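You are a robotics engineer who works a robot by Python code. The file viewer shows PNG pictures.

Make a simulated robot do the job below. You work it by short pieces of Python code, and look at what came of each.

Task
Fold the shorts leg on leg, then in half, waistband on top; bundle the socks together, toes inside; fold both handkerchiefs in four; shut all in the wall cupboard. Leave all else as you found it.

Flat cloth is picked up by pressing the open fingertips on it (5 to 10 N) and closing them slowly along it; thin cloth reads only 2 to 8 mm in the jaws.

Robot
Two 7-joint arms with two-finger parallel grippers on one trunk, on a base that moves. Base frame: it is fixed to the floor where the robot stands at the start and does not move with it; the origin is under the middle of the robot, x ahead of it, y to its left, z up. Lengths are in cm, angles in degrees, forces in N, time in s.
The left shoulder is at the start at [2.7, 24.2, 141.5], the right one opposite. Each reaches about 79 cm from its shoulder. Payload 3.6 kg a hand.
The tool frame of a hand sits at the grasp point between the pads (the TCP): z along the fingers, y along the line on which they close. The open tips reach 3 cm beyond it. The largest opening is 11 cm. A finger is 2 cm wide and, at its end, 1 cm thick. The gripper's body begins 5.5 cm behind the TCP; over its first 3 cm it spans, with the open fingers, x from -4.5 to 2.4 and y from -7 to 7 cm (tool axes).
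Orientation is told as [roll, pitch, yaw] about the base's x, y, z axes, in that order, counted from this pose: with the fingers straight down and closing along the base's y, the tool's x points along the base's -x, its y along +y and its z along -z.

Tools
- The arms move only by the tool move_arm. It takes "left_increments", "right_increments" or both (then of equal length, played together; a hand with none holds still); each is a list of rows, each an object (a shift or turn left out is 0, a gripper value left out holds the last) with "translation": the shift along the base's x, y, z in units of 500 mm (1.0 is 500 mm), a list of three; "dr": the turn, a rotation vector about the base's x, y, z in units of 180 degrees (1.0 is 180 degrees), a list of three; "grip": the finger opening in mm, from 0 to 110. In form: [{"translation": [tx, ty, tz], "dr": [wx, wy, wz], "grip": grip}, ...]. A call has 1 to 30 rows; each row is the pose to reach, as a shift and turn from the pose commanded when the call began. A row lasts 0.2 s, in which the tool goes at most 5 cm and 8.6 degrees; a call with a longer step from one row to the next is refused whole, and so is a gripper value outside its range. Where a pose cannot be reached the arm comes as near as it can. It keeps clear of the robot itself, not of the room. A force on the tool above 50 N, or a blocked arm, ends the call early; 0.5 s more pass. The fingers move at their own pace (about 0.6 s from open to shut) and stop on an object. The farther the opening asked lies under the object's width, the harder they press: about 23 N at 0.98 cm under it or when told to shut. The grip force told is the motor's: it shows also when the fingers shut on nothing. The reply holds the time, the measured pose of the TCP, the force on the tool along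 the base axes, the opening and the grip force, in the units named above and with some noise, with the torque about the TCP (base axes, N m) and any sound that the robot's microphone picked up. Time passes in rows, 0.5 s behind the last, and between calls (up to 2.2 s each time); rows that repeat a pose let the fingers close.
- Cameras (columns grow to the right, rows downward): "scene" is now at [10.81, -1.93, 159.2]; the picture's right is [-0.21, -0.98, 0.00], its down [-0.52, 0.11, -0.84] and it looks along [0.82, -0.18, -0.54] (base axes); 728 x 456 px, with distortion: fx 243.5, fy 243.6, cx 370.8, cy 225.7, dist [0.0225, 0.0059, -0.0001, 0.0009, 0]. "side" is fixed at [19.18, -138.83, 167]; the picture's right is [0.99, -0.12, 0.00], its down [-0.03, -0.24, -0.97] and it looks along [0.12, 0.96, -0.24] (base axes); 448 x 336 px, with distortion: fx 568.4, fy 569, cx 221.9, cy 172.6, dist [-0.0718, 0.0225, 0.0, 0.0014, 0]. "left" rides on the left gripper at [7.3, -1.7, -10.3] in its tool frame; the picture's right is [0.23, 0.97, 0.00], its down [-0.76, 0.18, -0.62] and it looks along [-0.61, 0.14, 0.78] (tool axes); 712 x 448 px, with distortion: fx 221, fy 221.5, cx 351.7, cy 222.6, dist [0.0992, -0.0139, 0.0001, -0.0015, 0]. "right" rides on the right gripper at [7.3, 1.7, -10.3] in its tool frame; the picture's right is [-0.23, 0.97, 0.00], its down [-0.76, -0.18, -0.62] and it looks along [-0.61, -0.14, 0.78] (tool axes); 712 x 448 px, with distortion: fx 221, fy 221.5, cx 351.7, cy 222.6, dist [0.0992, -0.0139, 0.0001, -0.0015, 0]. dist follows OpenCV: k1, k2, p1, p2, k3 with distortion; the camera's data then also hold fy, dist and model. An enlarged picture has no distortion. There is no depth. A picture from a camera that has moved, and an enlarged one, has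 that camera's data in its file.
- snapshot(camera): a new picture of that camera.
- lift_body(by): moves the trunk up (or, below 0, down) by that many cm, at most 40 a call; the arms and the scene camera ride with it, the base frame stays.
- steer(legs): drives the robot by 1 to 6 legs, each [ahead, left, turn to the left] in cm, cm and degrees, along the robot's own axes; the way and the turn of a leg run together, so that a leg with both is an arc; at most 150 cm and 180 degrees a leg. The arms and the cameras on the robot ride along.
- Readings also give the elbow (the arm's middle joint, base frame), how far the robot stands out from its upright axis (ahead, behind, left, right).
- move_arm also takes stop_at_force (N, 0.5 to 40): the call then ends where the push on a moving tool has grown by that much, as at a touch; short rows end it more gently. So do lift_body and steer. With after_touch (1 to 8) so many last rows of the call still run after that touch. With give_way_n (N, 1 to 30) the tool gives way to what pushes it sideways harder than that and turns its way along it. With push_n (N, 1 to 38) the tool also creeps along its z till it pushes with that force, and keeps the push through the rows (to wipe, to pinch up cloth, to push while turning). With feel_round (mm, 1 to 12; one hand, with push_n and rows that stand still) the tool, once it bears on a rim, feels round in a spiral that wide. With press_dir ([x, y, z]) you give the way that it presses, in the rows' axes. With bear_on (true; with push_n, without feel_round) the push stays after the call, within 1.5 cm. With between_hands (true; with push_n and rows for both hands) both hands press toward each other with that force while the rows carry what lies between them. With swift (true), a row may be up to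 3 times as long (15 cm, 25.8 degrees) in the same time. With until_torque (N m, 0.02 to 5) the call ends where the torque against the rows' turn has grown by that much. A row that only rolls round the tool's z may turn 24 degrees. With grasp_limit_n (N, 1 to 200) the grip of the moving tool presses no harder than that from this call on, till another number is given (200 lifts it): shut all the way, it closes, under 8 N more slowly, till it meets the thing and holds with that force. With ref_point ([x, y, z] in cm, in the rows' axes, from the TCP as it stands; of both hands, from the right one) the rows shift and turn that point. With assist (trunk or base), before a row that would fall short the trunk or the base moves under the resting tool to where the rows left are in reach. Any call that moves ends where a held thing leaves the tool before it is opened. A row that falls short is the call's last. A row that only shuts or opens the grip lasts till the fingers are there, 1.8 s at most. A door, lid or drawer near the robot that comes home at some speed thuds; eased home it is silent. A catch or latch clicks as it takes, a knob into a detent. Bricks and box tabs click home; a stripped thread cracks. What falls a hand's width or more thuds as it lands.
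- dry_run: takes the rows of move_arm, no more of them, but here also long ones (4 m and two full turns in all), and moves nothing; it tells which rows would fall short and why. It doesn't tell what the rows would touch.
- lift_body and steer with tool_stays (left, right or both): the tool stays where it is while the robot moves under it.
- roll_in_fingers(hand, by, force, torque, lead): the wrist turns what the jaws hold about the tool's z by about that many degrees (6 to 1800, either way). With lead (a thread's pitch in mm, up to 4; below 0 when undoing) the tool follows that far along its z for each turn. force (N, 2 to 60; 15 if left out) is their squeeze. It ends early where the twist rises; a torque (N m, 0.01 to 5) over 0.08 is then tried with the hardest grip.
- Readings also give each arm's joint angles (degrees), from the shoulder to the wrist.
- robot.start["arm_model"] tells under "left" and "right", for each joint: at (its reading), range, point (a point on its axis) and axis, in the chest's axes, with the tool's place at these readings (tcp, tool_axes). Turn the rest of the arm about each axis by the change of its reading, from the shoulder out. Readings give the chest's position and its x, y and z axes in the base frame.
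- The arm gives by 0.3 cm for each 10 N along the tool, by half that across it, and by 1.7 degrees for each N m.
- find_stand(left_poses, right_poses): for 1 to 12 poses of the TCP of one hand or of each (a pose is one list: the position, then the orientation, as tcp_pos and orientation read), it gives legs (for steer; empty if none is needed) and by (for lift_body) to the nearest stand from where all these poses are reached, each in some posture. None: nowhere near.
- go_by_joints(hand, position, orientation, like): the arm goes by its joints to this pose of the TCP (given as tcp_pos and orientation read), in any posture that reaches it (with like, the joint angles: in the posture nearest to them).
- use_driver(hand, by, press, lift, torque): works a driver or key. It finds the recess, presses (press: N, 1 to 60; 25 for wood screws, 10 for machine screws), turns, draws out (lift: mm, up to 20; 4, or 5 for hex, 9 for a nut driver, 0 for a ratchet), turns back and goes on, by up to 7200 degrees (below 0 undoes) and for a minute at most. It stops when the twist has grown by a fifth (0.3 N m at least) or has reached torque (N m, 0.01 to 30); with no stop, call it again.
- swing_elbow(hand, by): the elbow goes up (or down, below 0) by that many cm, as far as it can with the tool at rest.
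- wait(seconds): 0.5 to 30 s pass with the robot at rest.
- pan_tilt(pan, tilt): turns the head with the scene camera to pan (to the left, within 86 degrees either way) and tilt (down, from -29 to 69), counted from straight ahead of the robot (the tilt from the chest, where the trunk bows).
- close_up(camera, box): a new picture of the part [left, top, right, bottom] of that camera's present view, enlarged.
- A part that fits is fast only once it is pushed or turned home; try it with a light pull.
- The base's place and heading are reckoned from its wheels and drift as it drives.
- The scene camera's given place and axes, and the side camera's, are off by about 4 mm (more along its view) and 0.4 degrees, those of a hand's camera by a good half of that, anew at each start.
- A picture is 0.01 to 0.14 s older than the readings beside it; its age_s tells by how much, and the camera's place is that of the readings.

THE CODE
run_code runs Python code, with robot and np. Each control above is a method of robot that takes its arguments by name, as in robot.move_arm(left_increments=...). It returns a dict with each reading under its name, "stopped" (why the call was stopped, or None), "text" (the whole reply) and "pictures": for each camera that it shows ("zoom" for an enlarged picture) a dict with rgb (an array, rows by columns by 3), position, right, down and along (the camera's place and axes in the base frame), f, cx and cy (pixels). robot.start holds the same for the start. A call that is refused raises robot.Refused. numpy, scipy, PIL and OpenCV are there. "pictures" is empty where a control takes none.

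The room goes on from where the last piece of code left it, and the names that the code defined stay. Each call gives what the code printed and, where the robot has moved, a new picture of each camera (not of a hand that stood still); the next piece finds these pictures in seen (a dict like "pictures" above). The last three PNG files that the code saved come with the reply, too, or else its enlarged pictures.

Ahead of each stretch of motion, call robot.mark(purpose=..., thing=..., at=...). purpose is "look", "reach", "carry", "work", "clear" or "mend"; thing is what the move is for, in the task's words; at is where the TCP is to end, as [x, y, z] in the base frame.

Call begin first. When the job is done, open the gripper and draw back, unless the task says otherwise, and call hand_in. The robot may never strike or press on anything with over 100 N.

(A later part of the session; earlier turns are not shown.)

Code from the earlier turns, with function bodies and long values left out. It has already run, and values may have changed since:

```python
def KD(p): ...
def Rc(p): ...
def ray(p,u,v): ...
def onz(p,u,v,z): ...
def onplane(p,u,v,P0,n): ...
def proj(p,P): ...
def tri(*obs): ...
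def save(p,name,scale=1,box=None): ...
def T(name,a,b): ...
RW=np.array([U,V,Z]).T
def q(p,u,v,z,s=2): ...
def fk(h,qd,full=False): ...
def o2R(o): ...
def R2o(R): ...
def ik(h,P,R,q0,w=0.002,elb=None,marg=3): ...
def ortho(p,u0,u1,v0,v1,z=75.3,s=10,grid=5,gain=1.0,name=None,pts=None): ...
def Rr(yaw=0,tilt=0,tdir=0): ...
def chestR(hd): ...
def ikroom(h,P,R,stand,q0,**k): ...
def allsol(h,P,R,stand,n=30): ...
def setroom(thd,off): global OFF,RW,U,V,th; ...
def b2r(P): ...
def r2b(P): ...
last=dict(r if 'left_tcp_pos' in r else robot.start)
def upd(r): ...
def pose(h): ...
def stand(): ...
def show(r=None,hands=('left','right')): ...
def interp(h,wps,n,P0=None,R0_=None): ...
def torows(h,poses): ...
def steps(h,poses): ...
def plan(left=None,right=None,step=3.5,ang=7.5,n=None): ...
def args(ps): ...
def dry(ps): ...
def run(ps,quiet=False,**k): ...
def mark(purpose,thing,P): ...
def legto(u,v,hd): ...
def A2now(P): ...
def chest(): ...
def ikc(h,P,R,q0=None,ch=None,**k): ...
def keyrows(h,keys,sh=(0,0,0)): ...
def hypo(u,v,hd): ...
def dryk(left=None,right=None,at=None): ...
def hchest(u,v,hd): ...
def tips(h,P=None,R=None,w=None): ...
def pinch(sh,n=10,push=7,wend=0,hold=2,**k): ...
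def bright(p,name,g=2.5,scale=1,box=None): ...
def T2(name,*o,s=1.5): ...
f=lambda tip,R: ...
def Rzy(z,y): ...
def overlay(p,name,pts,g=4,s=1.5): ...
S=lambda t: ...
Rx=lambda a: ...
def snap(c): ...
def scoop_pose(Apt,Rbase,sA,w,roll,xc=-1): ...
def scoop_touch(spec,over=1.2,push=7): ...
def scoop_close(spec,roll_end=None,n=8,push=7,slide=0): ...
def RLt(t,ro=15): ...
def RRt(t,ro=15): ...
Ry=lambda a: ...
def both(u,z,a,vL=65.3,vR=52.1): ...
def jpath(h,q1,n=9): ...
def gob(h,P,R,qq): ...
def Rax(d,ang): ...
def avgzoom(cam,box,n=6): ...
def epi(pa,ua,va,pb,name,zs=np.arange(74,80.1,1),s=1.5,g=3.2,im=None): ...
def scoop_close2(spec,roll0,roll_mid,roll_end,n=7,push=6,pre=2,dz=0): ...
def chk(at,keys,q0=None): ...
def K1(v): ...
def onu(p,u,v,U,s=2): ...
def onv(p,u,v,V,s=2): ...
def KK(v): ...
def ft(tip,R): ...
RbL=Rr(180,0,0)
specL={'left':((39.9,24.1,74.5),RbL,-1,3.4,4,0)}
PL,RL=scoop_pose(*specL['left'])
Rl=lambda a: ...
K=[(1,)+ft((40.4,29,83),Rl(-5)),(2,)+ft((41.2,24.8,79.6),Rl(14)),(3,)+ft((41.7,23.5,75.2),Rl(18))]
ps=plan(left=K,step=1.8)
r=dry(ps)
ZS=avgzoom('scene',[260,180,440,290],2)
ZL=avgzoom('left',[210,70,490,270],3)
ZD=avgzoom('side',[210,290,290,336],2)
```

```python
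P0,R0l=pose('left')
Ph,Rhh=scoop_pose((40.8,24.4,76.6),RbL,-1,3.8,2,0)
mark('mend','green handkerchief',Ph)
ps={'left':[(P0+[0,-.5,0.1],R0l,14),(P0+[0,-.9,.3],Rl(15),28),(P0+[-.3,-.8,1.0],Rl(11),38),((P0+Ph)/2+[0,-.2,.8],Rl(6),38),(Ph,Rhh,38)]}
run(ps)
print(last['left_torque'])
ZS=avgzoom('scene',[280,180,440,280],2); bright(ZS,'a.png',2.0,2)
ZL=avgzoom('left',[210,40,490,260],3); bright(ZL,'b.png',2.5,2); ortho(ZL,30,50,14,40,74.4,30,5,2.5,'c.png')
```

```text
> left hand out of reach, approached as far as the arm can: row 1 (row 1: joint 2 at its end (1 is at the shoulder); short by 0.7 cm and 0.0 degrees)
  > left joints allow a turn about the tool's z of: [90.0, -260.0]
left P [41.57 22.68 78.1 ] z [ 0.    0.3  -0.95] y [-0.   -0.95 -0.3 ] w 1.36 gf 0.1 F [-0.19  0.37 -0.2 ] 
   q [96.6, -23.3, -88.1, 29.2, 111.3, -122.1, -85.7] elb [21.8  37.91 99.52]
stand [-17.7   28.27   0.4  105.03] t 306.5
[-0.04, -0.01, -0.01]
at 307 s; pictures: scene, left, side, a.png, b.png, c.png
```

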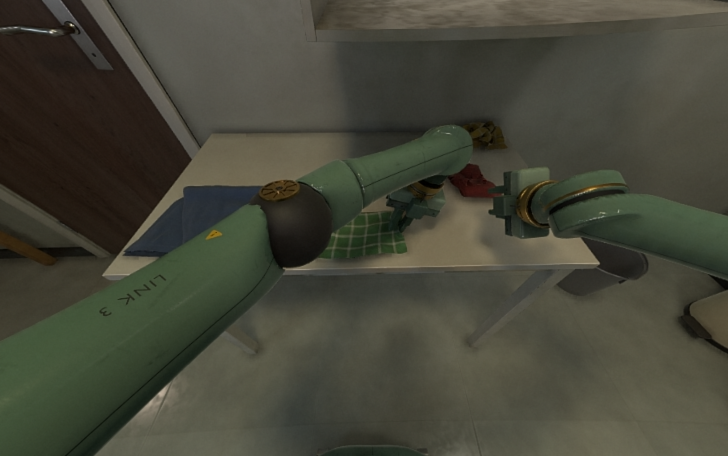

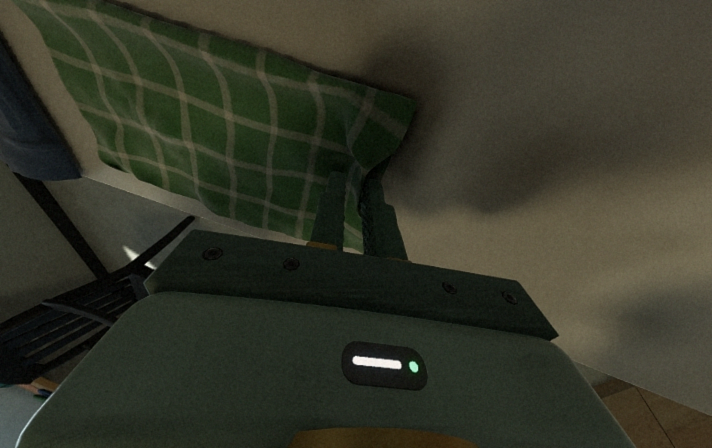

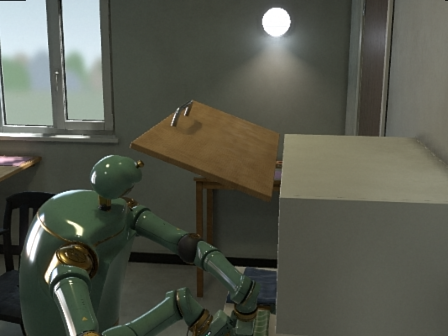

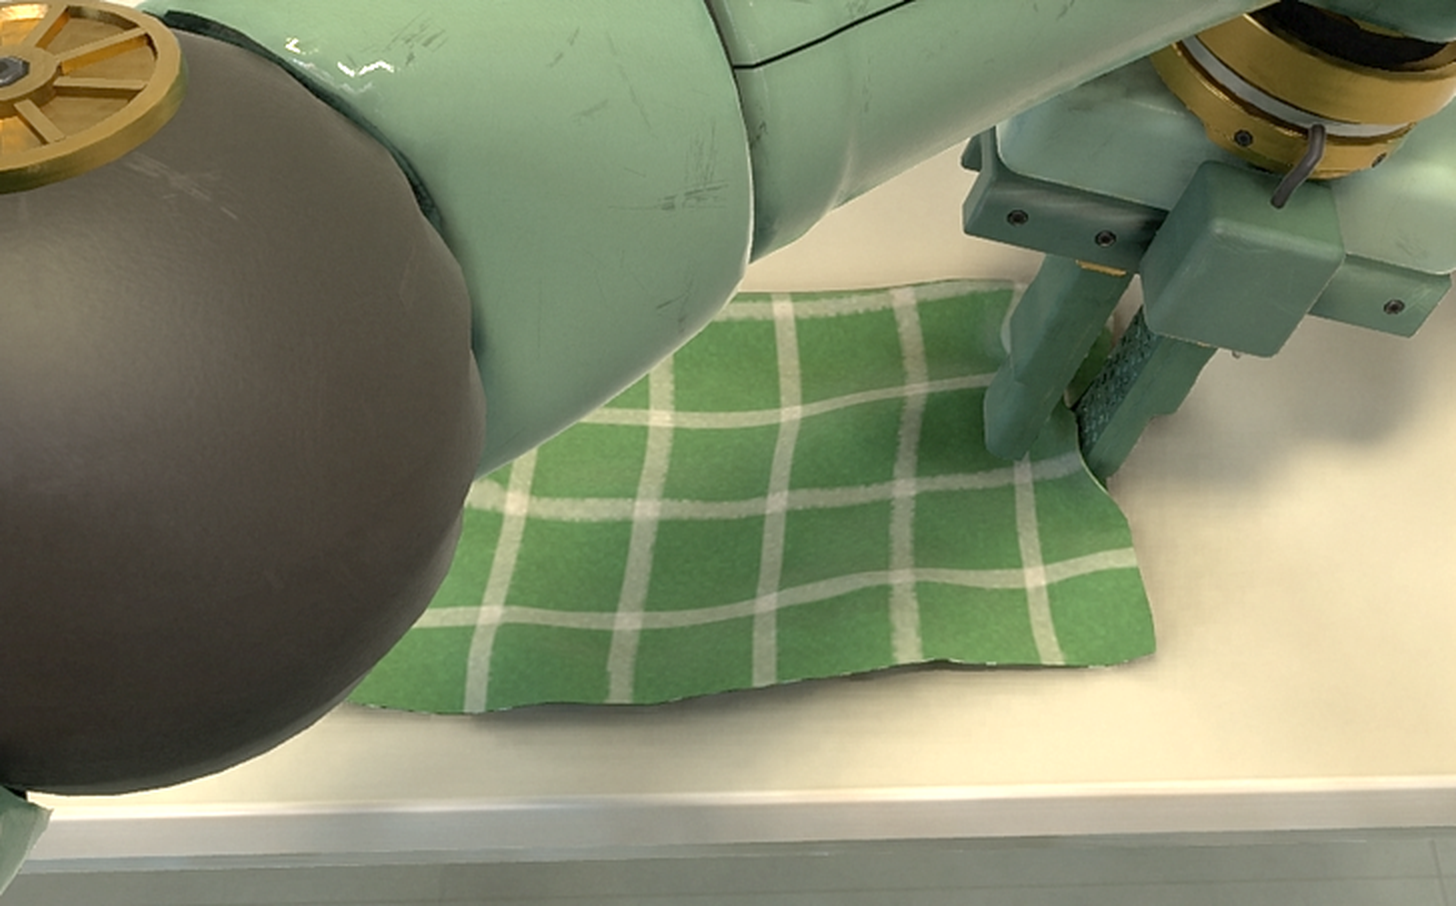

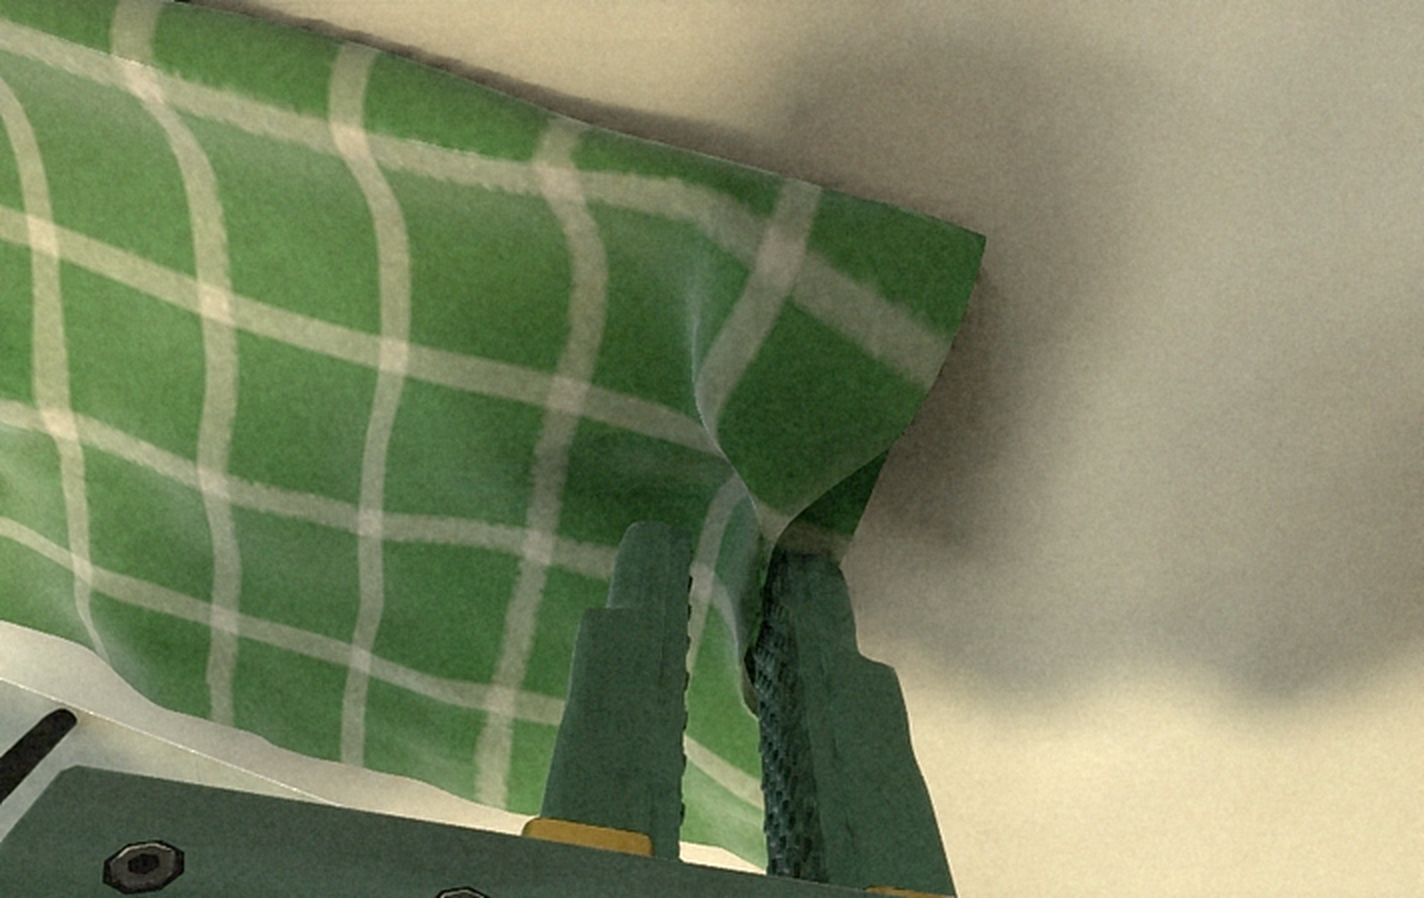

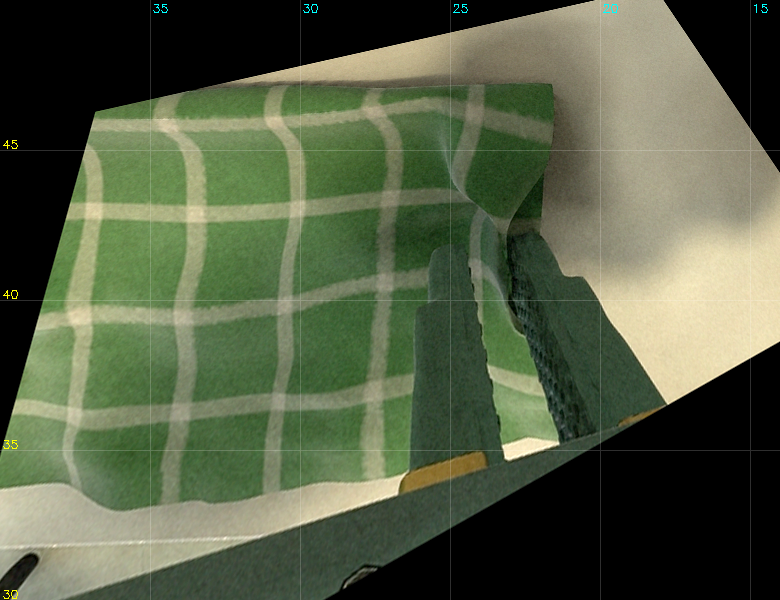

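```python
P0,R0l=pose('left')
ps={'left':[(P0+[0,-.3,0.1],Rl(13),26),(P0+[-.2,-.5,.5],Rl(8),38),(P0+[-.5,-.4,1.2],Rl(4),38),(Ph,Rhh,38)]}
r=dry(ps)
if 'every row' in r['text']: run(ps)
print(last['left_torque'])
ZS=avgzoom('scene',[280,180,440,280],2); bright(ZS,'a.png',2.0,2)
ZL=avgzoom('left',[210,20,490,250],3); bright(ZL,'b.png',2.5,2); ortho(ZL,30,50,14,40,74.4,30,5,2.5,'c.png')
```

```text
DRY 4 every row is in reach
  > left joints allow a turn about the tool's z of: [90.0, -280.0]
left P [40.74 22.4  79.52] z [-0.    0.04 -1.  ] y [ 0.   -1.   -0.04] w 3.78 gf 0.0 F [ 0.24 -0.15 -0.6 ] 
   q [95.7, -7.8, -82.3, 55.5, 111.7, -113.6, -80.4] elb [24.71 45.9  98.79]
stand [-17.7   28.27   0.4  105.03] t 307.7
[0.03, 0.03, 0.01]
at 308 s; pictures: scene, left, side, a.png, b.png, c.png
```

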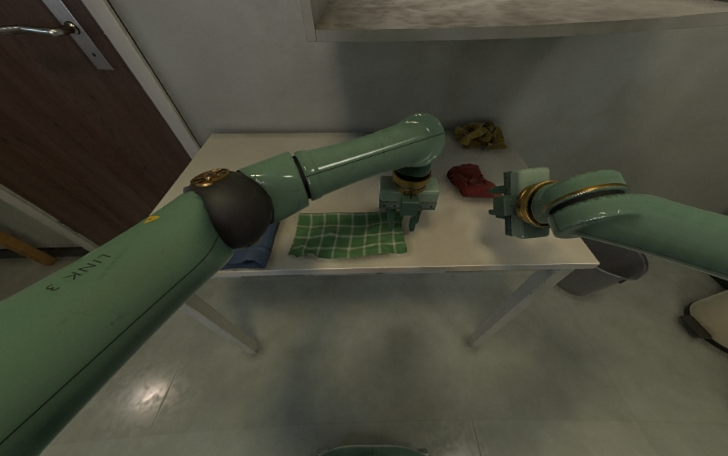

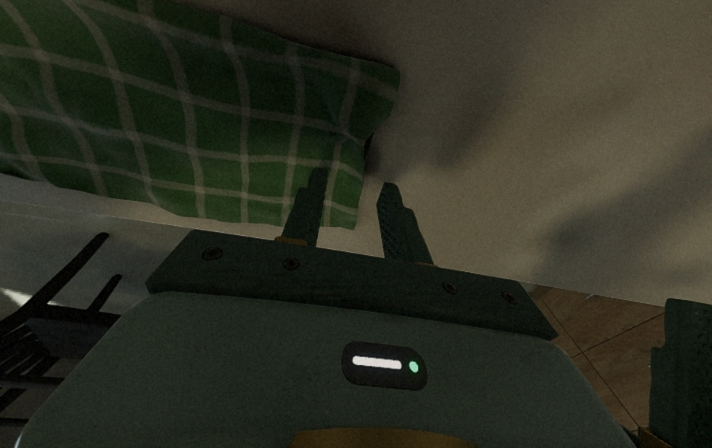

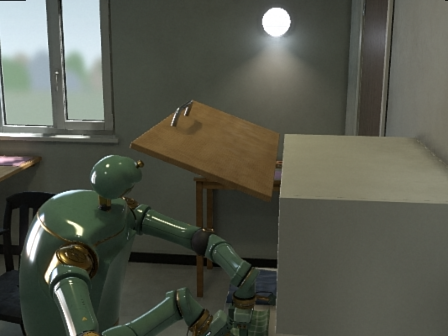

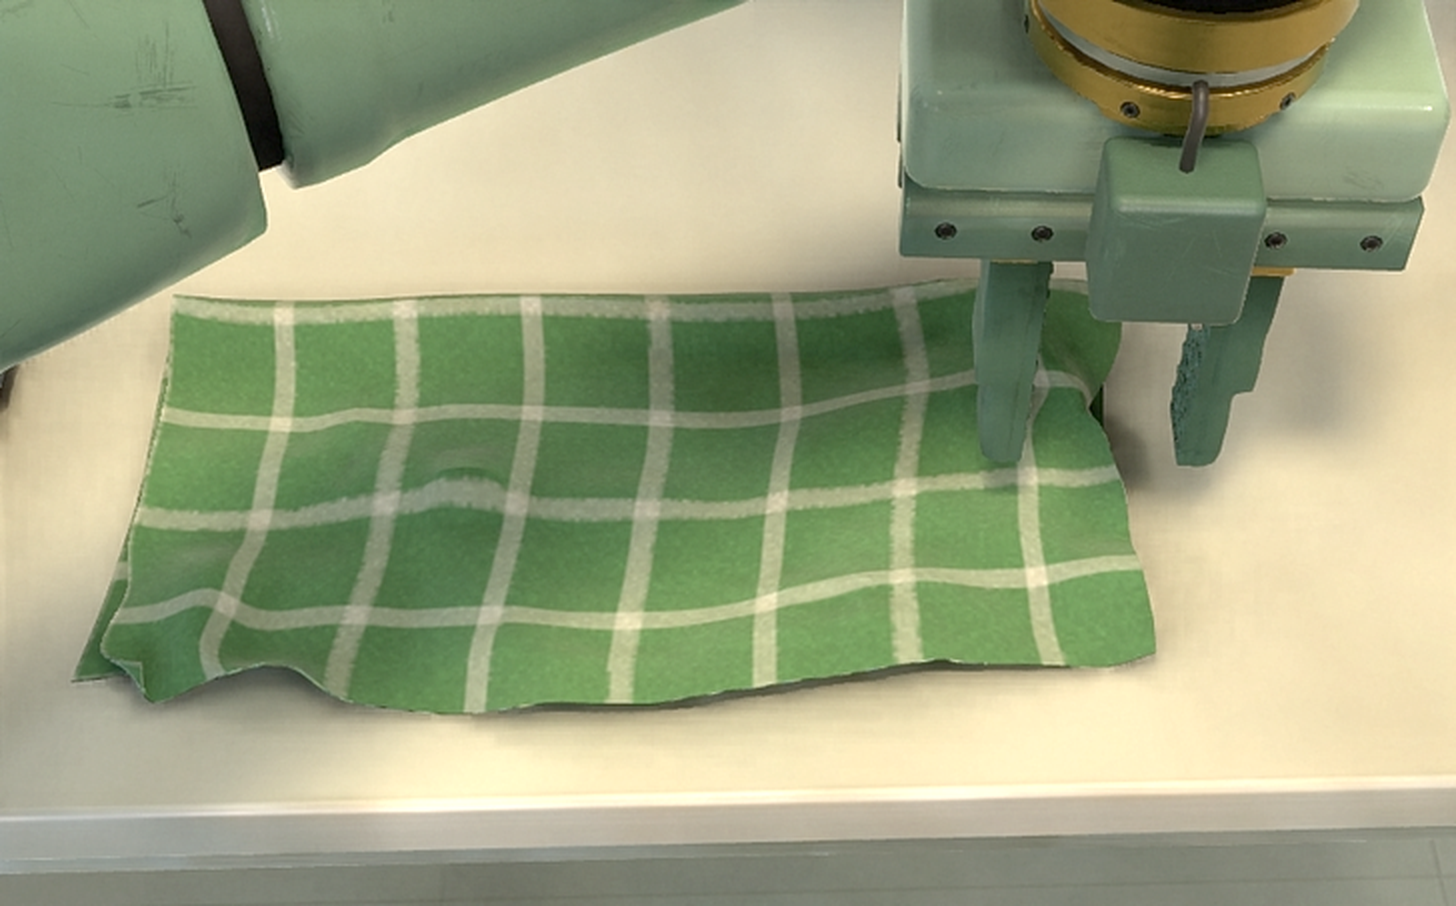

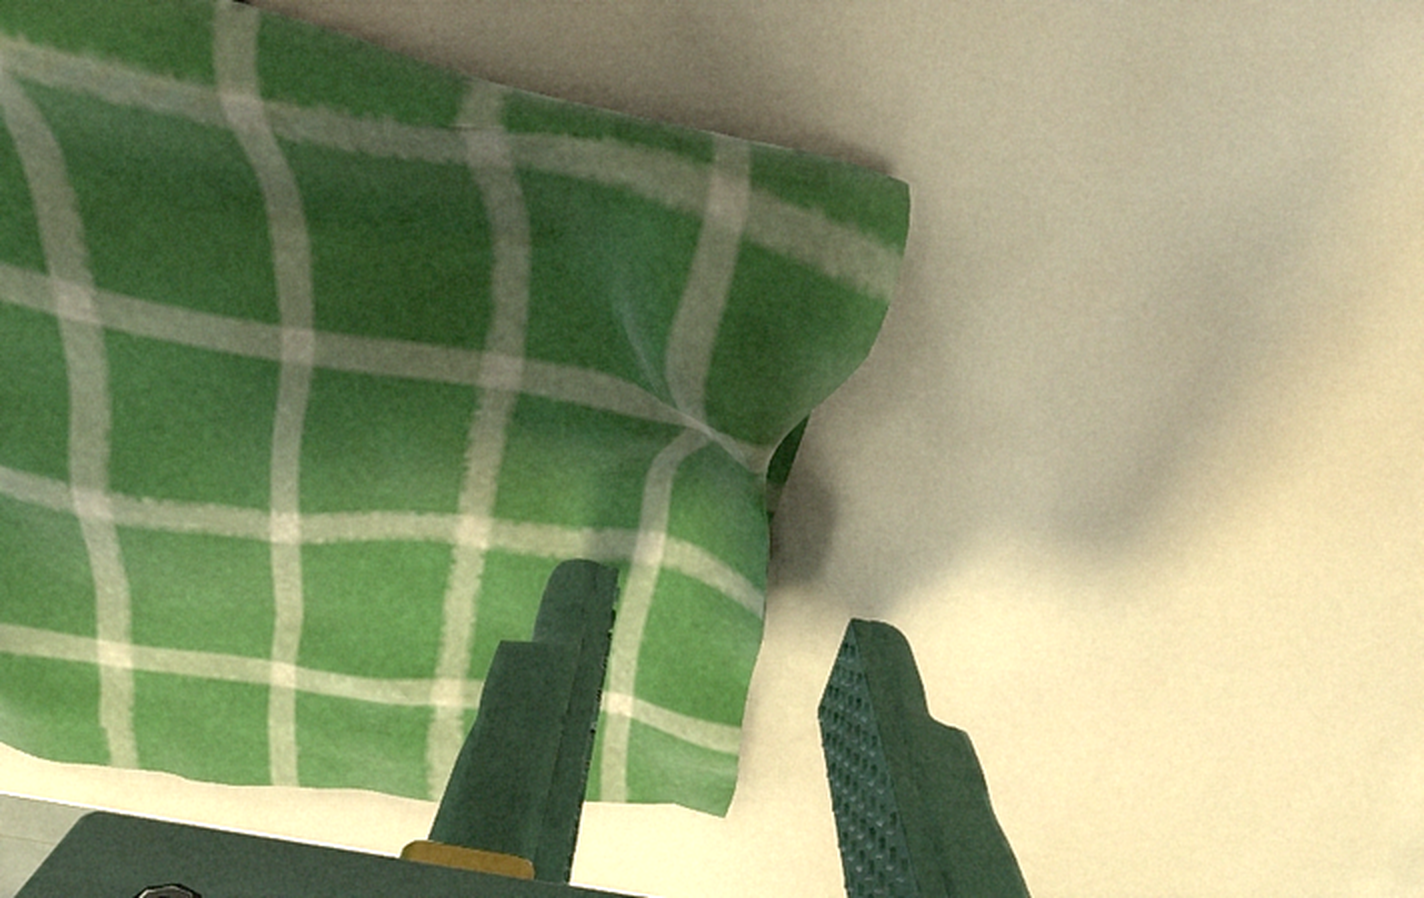

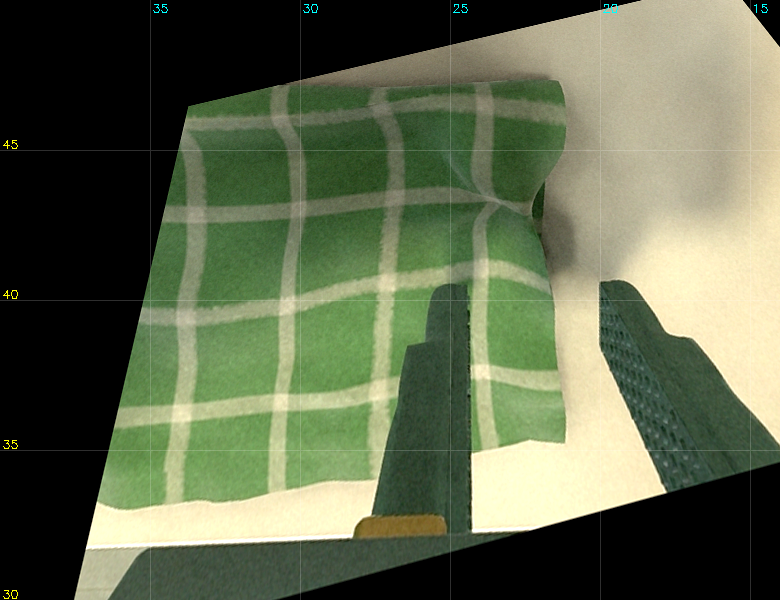

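```python
T0=np.array(last['left_torque'])@RW; F0=np.array(last['left_ft_force'])@RW
def cop(h,T0,F0):
    F=np.array(last[h+'_ft_force'])@RW-F0; T=np.array(last[h+'_torque'])@RW-T0
    # contact 3 cm below TCP: T = r x F
    rv=(T[0]*100+(-3)*F[1])/F[2]; ru=(-T[1]*100+(-3)*F[0])/F[2]
    print('F',F,'T',T,'cop u,v',round(ru,2),round(rv,2)); return ru,rv
specL={'left':((40.2,24.8,74.45),RbL,-1,4.1,1.5,0)}
PL,RL=scoop_pose(*specL['left'])
mark('reach','green handkerchief',PL)
scoop_touch(specL,over=0.9,push=9)
cop('left',T0,F0); print(np.array(tips('left')))
ZS=avgzoom('scene',[365,205,435,255],2); bright(ZS,'a.png',2.0,1.5)
```

```text
> left joints allow a turn about the tool's z of: [90.0, -280.0]
left P [40.21 22.64 77.24] z [ 0.    0.03 -1.  ] y [ 0.   -1.   -0.03] w 4.09 gf 0.0 F [-1.13  1.27 10.3 ] 
   q [92.8, -6.9, -82.8, 57.0, 108.4, -111.0, -81.2] elb [24.49 46.36 97.31]
stand [-17.71  28.28   0.4  105.08] t 310.8
F [-1.37  1.42 10.9 ] T [-0.03 -0.02  0.03] cop u,v 0.53 -0.64
[[39.22 20.68 74.18]
 [39.22 19.68 74.15]
 [41.22 20.69 74.18]
 [41.22 19.69 74.15]
 [39.22 24.77 74.3 ]
 [39.21 25.77 74.33]
 [41.22 24.78 74.3 ]
 [41.21 25.78 74.33]]
at 311 s; pictures: scene, left, side, a.png
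```

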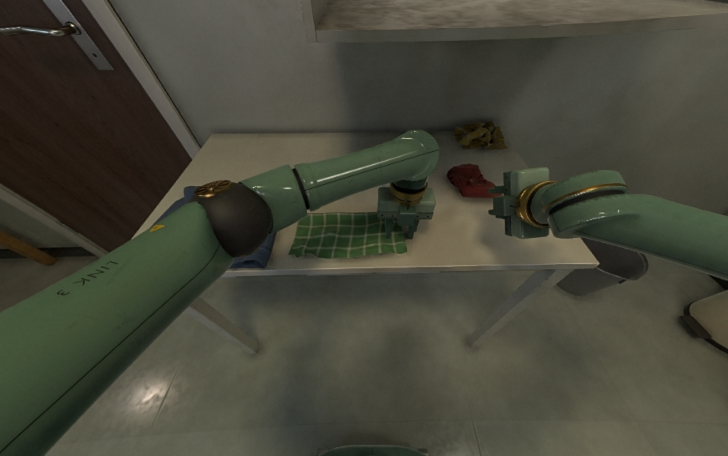

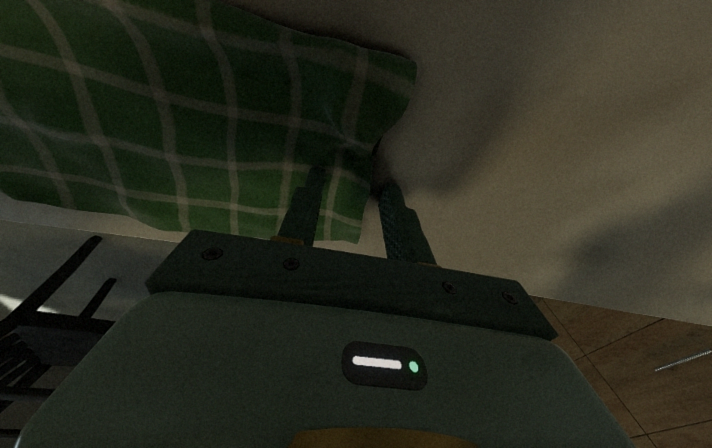

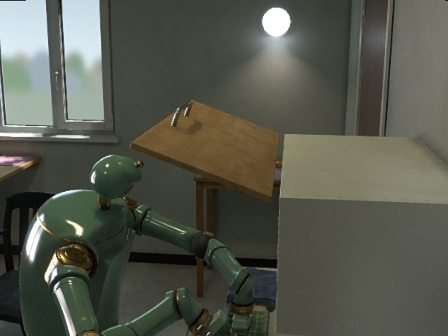

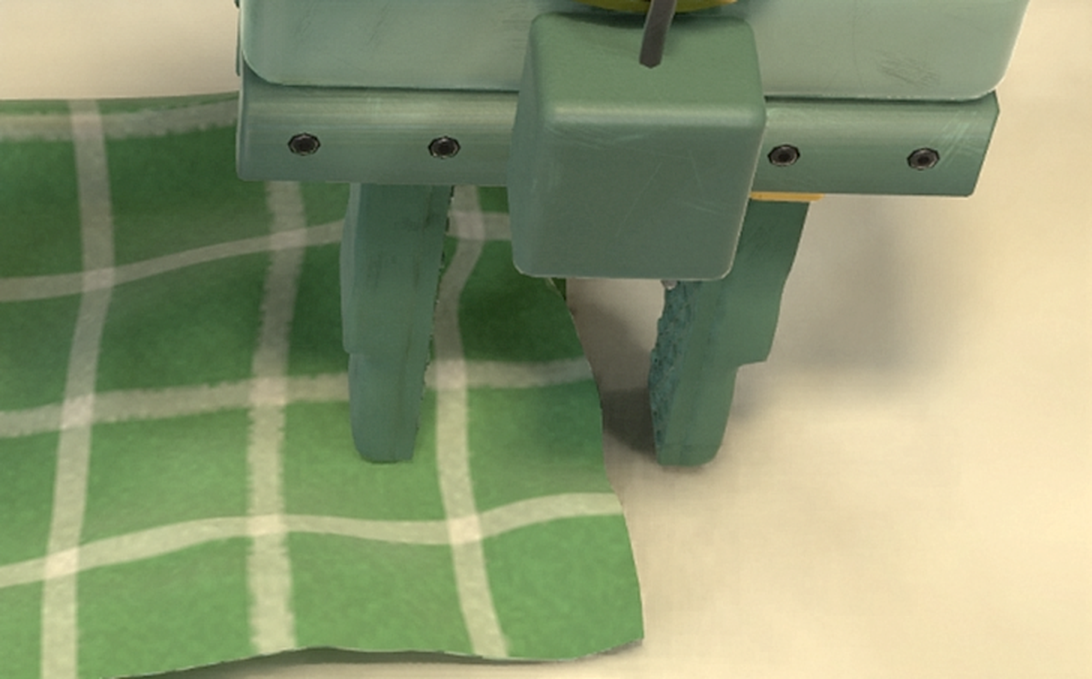

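```python
def scoop_close3(spec,t=0.12,n=9,cap=5):
    ps={}
    for h,(Apt,Rb,sA,w,roll,xc) in spec.items():
        tt=t[h] if isinstance(t,dict) else t
        P0,R0_=pose(h); A0=P0+R0_@np.array([xc,sA*w/2,3.]); out=[]
        for i in range(1,n+3):
            s=min(i/n,1); wi=w*(1-s); ro=min(cap,np.degrees(np.arcsin(tt/(wi+.6))))
            P,R=scoop_pose(A0,Rb,sA,max(wi,.3),ro,xc); out.append((P,R,wi*10 if wi>=1.2 else 0))
        ps[h]=out
    return ps
run(scoop_close3(specL),push_n=9,press_dir=[0,0,-1])
mark('work','green handkerchief',(40,46.5,79))
ps=plan(left=[(1,)+ft((40.2,26.2,78.8),Rl(2)),(1.7,)+ft((40.2,28.3,81),Rl(-5))],step=1.8); run(ps)
ZS=avgzoom('scene',[280,180,440,280],2); bright(ZS,'a.png',2.0,2)
ZD=avgzoom('side',[210,290,290,336],2); bright(ZD,'c.png',2,2)
```

```text
> left joints allow a turn about the tool's z of: [90.0, -280.0]
left P [40.23 24.3  77.27] z [ 0.    0.08 -1.  ] y [-0.01 -1.   -0.08] w 0.24 gf 23.4 F [ 0.91 -1.63  9.6 ] 
   q [93.4, -5.2, -84.0, 59.1, 109.9, -113.9, -79.6] elb [24.67 47.24 97.5 ]
stand [-17.7   28.27   0.4  105.07] t 313.1
  > left joints allow a turn about the tool's z of: [110.0, -290.0]
left P [40.17 28.7  83.62] z [ 0.   -0.09 -1.  ] y [ 0.   -1.    0.09] w 0.24 gf 23.0 F [-0.51  0.39 -0.3 ] 
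   q [96.5, 9.1, -77.5, 76.8, 116.9, -114.4, -76.7] elb [25.45 55.12 99.31]
stand [-17.7   28.27   0.4  105.03] t 314.8
at 315 s; pictures: scene, left, side, a.png, c.png
```

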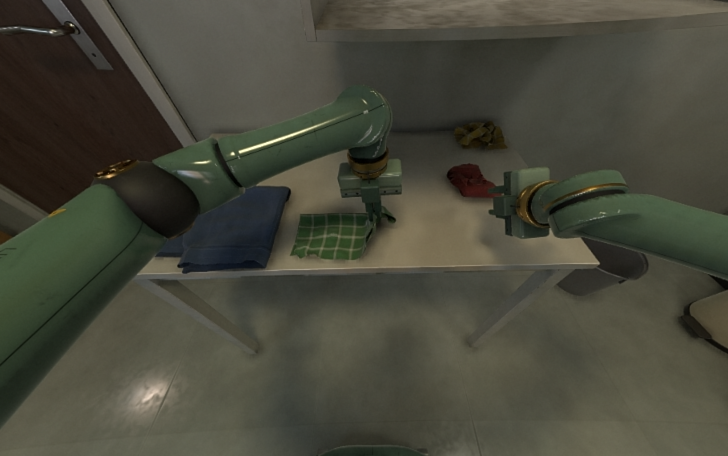

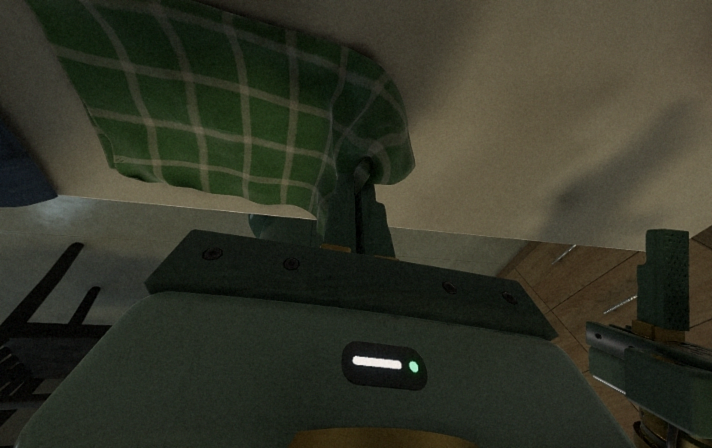

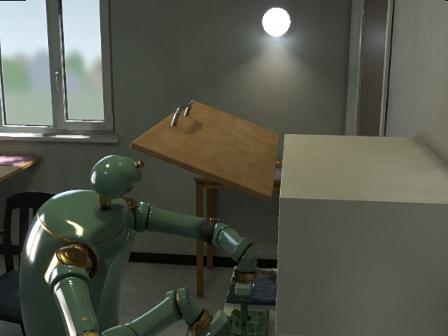

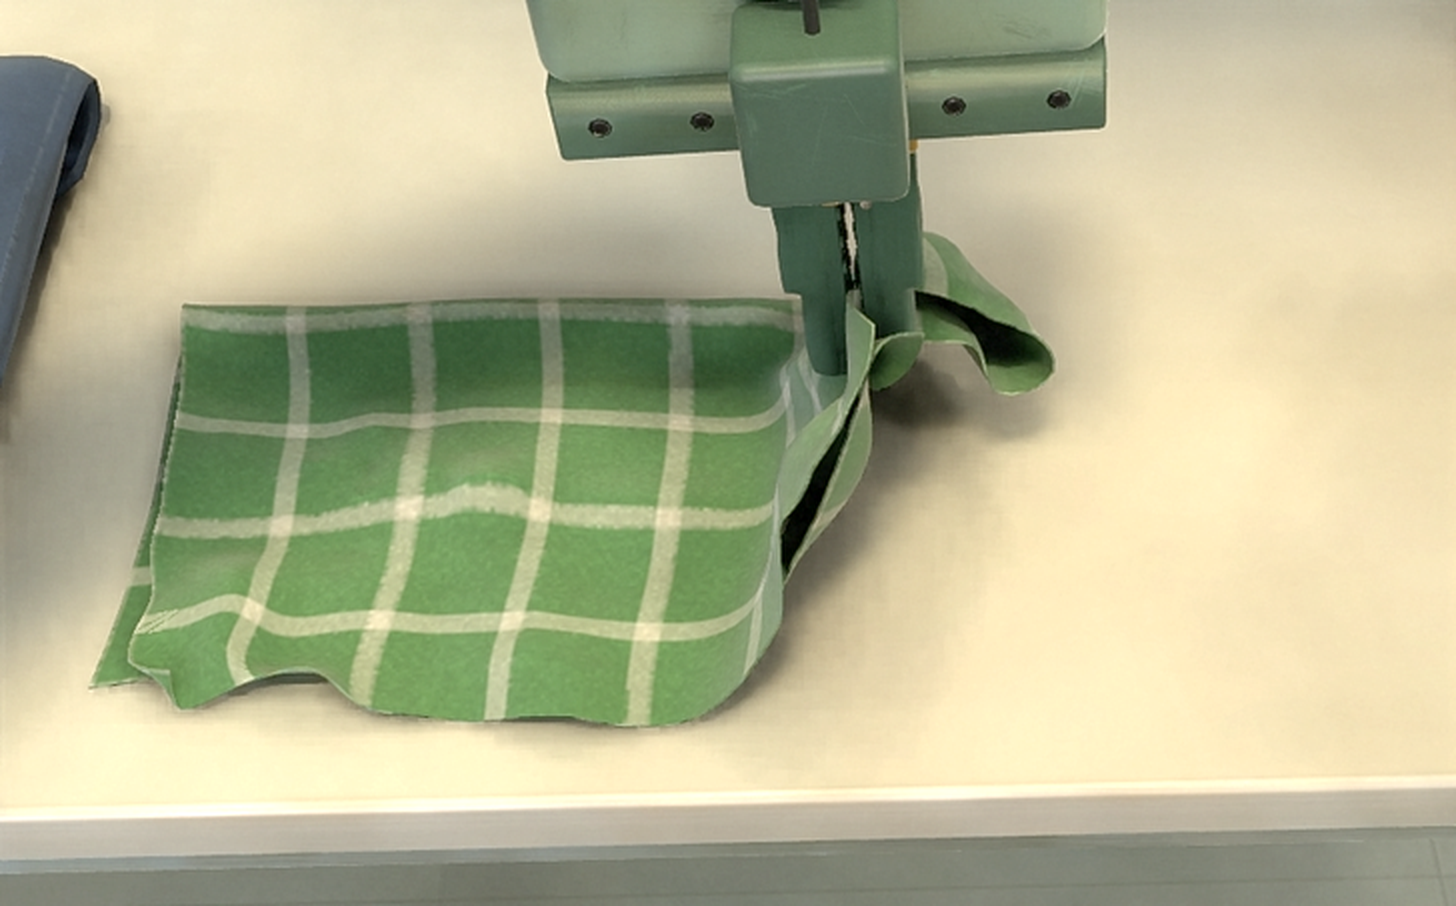

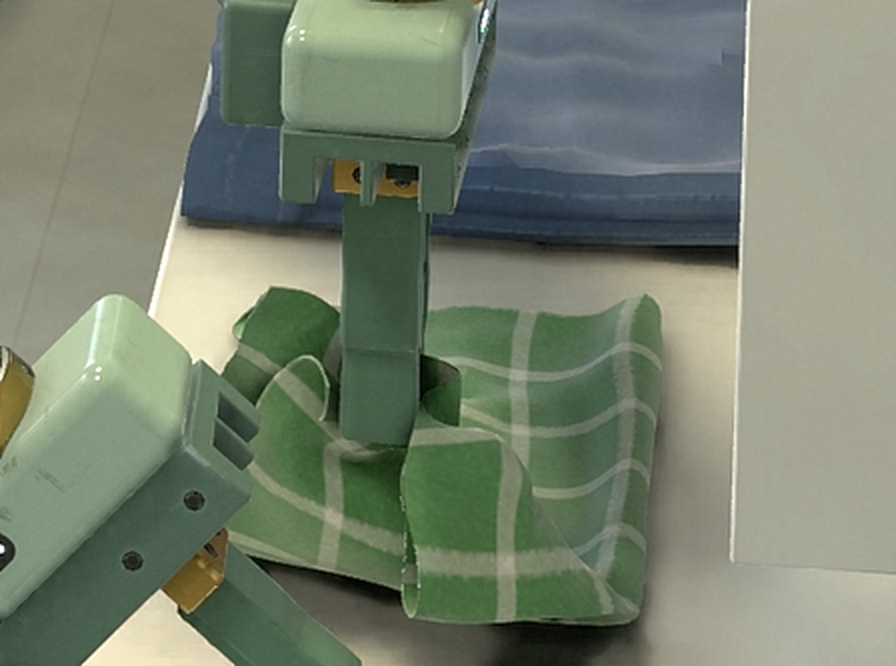

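```python
print(q(ZS,90,687,74.3),q(ZS,185,305,75.5),q(ZS,158,527,74.6),q(ZS,282,527,74.6))
K=[(1,)+ft((40.2,33.5,83.2),Rl(-24)),(2,)+ft((40.2,38.8,82.2),Rl(-42)),(3,)+ft((40.2,42.4,79.4),Rl(-55))]
ps=plan(left=K,step=2.2)
P,R=K[-1][1:]; print([P+R@np.array([0,y,zz]) for y,zz in ((-5.6,-5.5),(-6.4,-7))])
r=dry(ps)
if 'every row' in r['text']: run(ps)
ZS=avgzoom('scene',[260,180,420,280],2); bright(ZS,'a.png',2.0,2)
ZL=avgzoom('left',[130,20,490,280],3); bright(ZL,'b.png',2.5,1.5)
ZD=avgzoom('side',[210,290,290,336],2); bright(ZD,'c.png',2,2)
```

```text
[33.93 46.55 74.3 ] [45.35 46.19 75.5 ] [38.53 45.76 74.6 ] [38.55 42.62 74.6 ]
[array([40.2 , 52.57, 79.69]), array([40.2 , 54.26, 79.89])]
DRY 11 every row is in reach
  > left joints allow a turn about the tool's z of: [80.0, -330.0]
left P [40.26 44.86 81.06] z [-0.   -0.82 -0.58] y [ 0.   -0.58  0.82] w 0.24 gf 22.7 F [ 0.09 -0.39 -0.1 ] 
   q [62.2, 40.1, -41.5, 85.9, 130.6, -89.4, -128.1] elb [13.87 71.48 88.3 ]
stand [-17.7   28.27   0.4  105.03] t 317.5
at 318 s; pictures: scene, left, side, a.png, b.png, c.png
```

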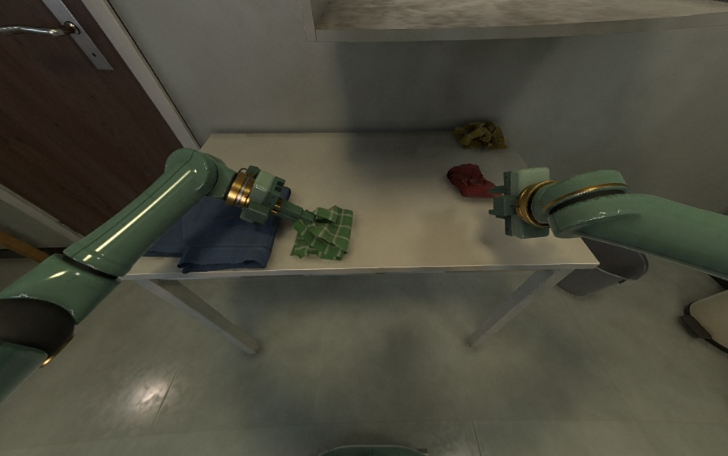

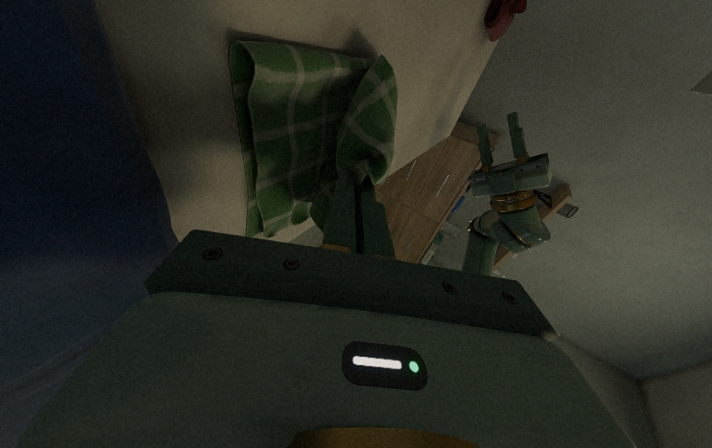

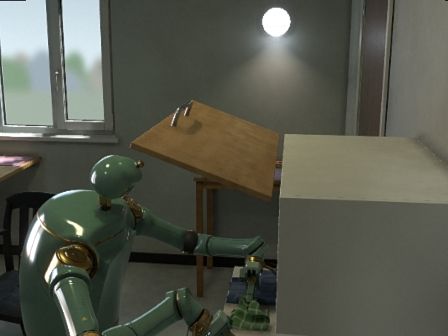

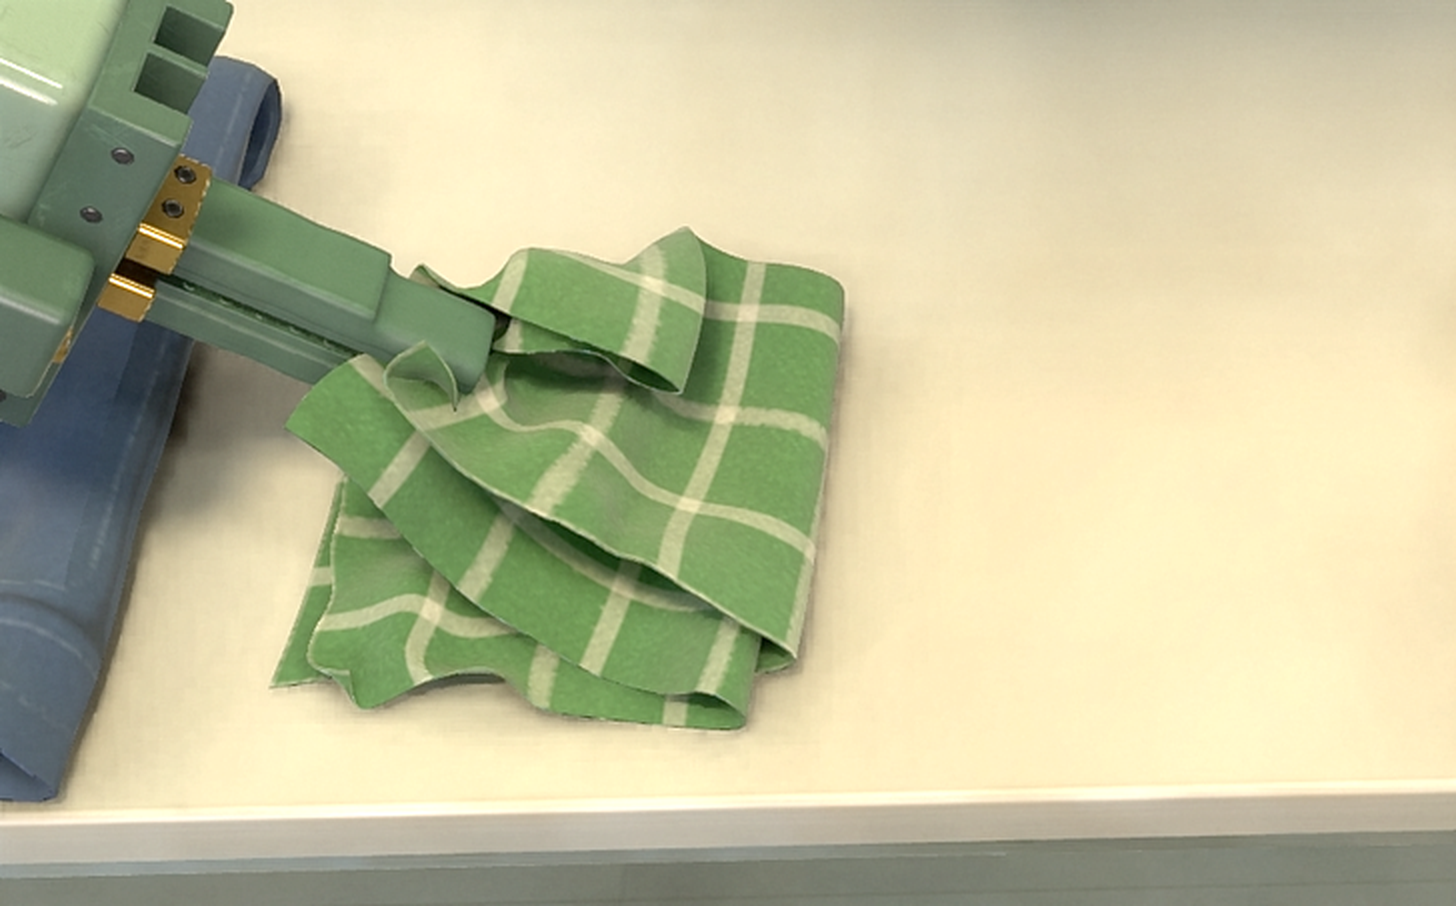

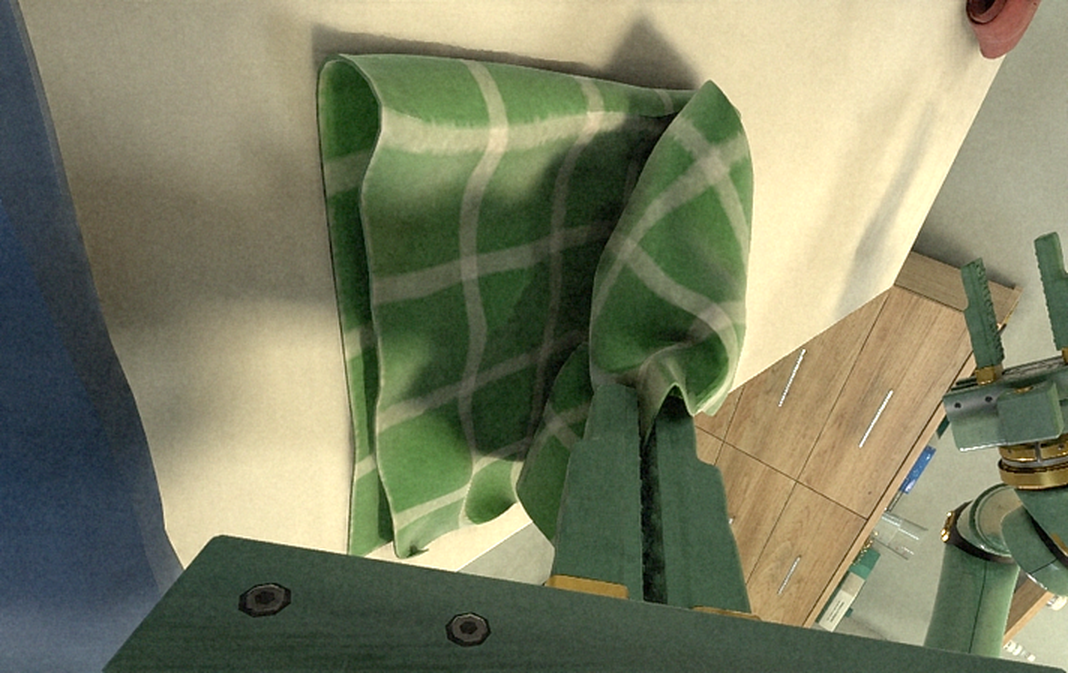

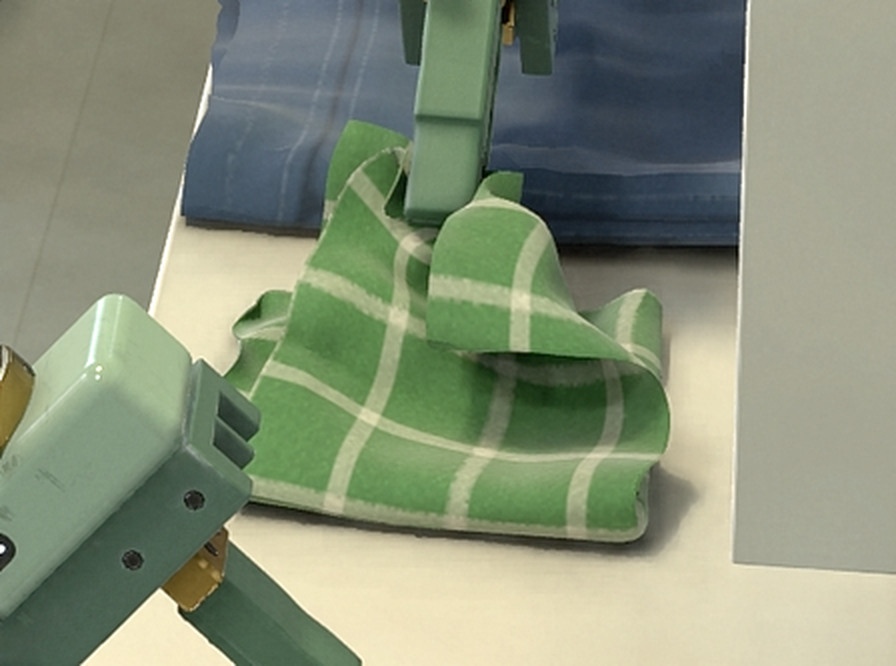

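```python
T2('ear tip',(ZS,682,392),(ZD,428,343),s=2)
T2('kink',(ZS,688,228),(ZD,660,385),s=2)
T2('kink L',(ZS,688,228),(ZL,710/.75,82/.75),s=2)
T2('ear s7/mid',(ZS,652,285),(ZD,521,303),s=2)
T2('ear edge mid',(ZS,632,360),(ZD,432,288),s=2)
T2('ridge',(ZS,520,252),(ZD,500,200),s=2)
T2('flap s5 x',(ZS,727,413),(ZD,485,453),s=2)
T2('flap s6 x',(ZS,590,436),(ZD,400,318),s=2)
T2('flap s5 x2',(ZS,685,506),(ZD,370,418),s=2)
T2('fold far',(ZS,843,290),(ZD,645,535),s=2)
T2('near corner upper',(ZS,287,425),(ZD,348,120),s=2)
print(q(ZL,320,72,74.6,1.5),q(ZL,350,552,74.3,1.5))
ZL2=avgzoom('left',[300,40,440,230],3); bright(ZL2,'b.png',2.5,2)
```

```text
ear tip [40.33 36.88 77.8 ] [0.02, 0.02]
kink [47.11 37.5  76.61] [0.09, 0.09]
kink L [47.14 37.57 76.59] [0.08, 0.08]
ear s7/mid [42.98 37.78 78.79] [0.04, 0.04]
ear edge mid [40.35 37.97 78.98] [0.01, 0.01]
ridge [42.22 40.64 80.65] [0.12, 0.12]
flap s5 x [42.11 36.19 74.8 ] [0.07, 0.07]
flap s6 x [39.32 39.11 77.34] [0.02, 0.02]
flap s5 x2 [38.67 36.91 75.29] [0.04, 0.04]
fold far [46.96 33.38 74.18] [0.21, 0.21]
near corner upper [37.17 45.38 80.44] [0.11, 0.11]
[45.94 47.02 74.6 ] [34.81 46.97 74.3 ]
at 318 s; pictures: b.png
```

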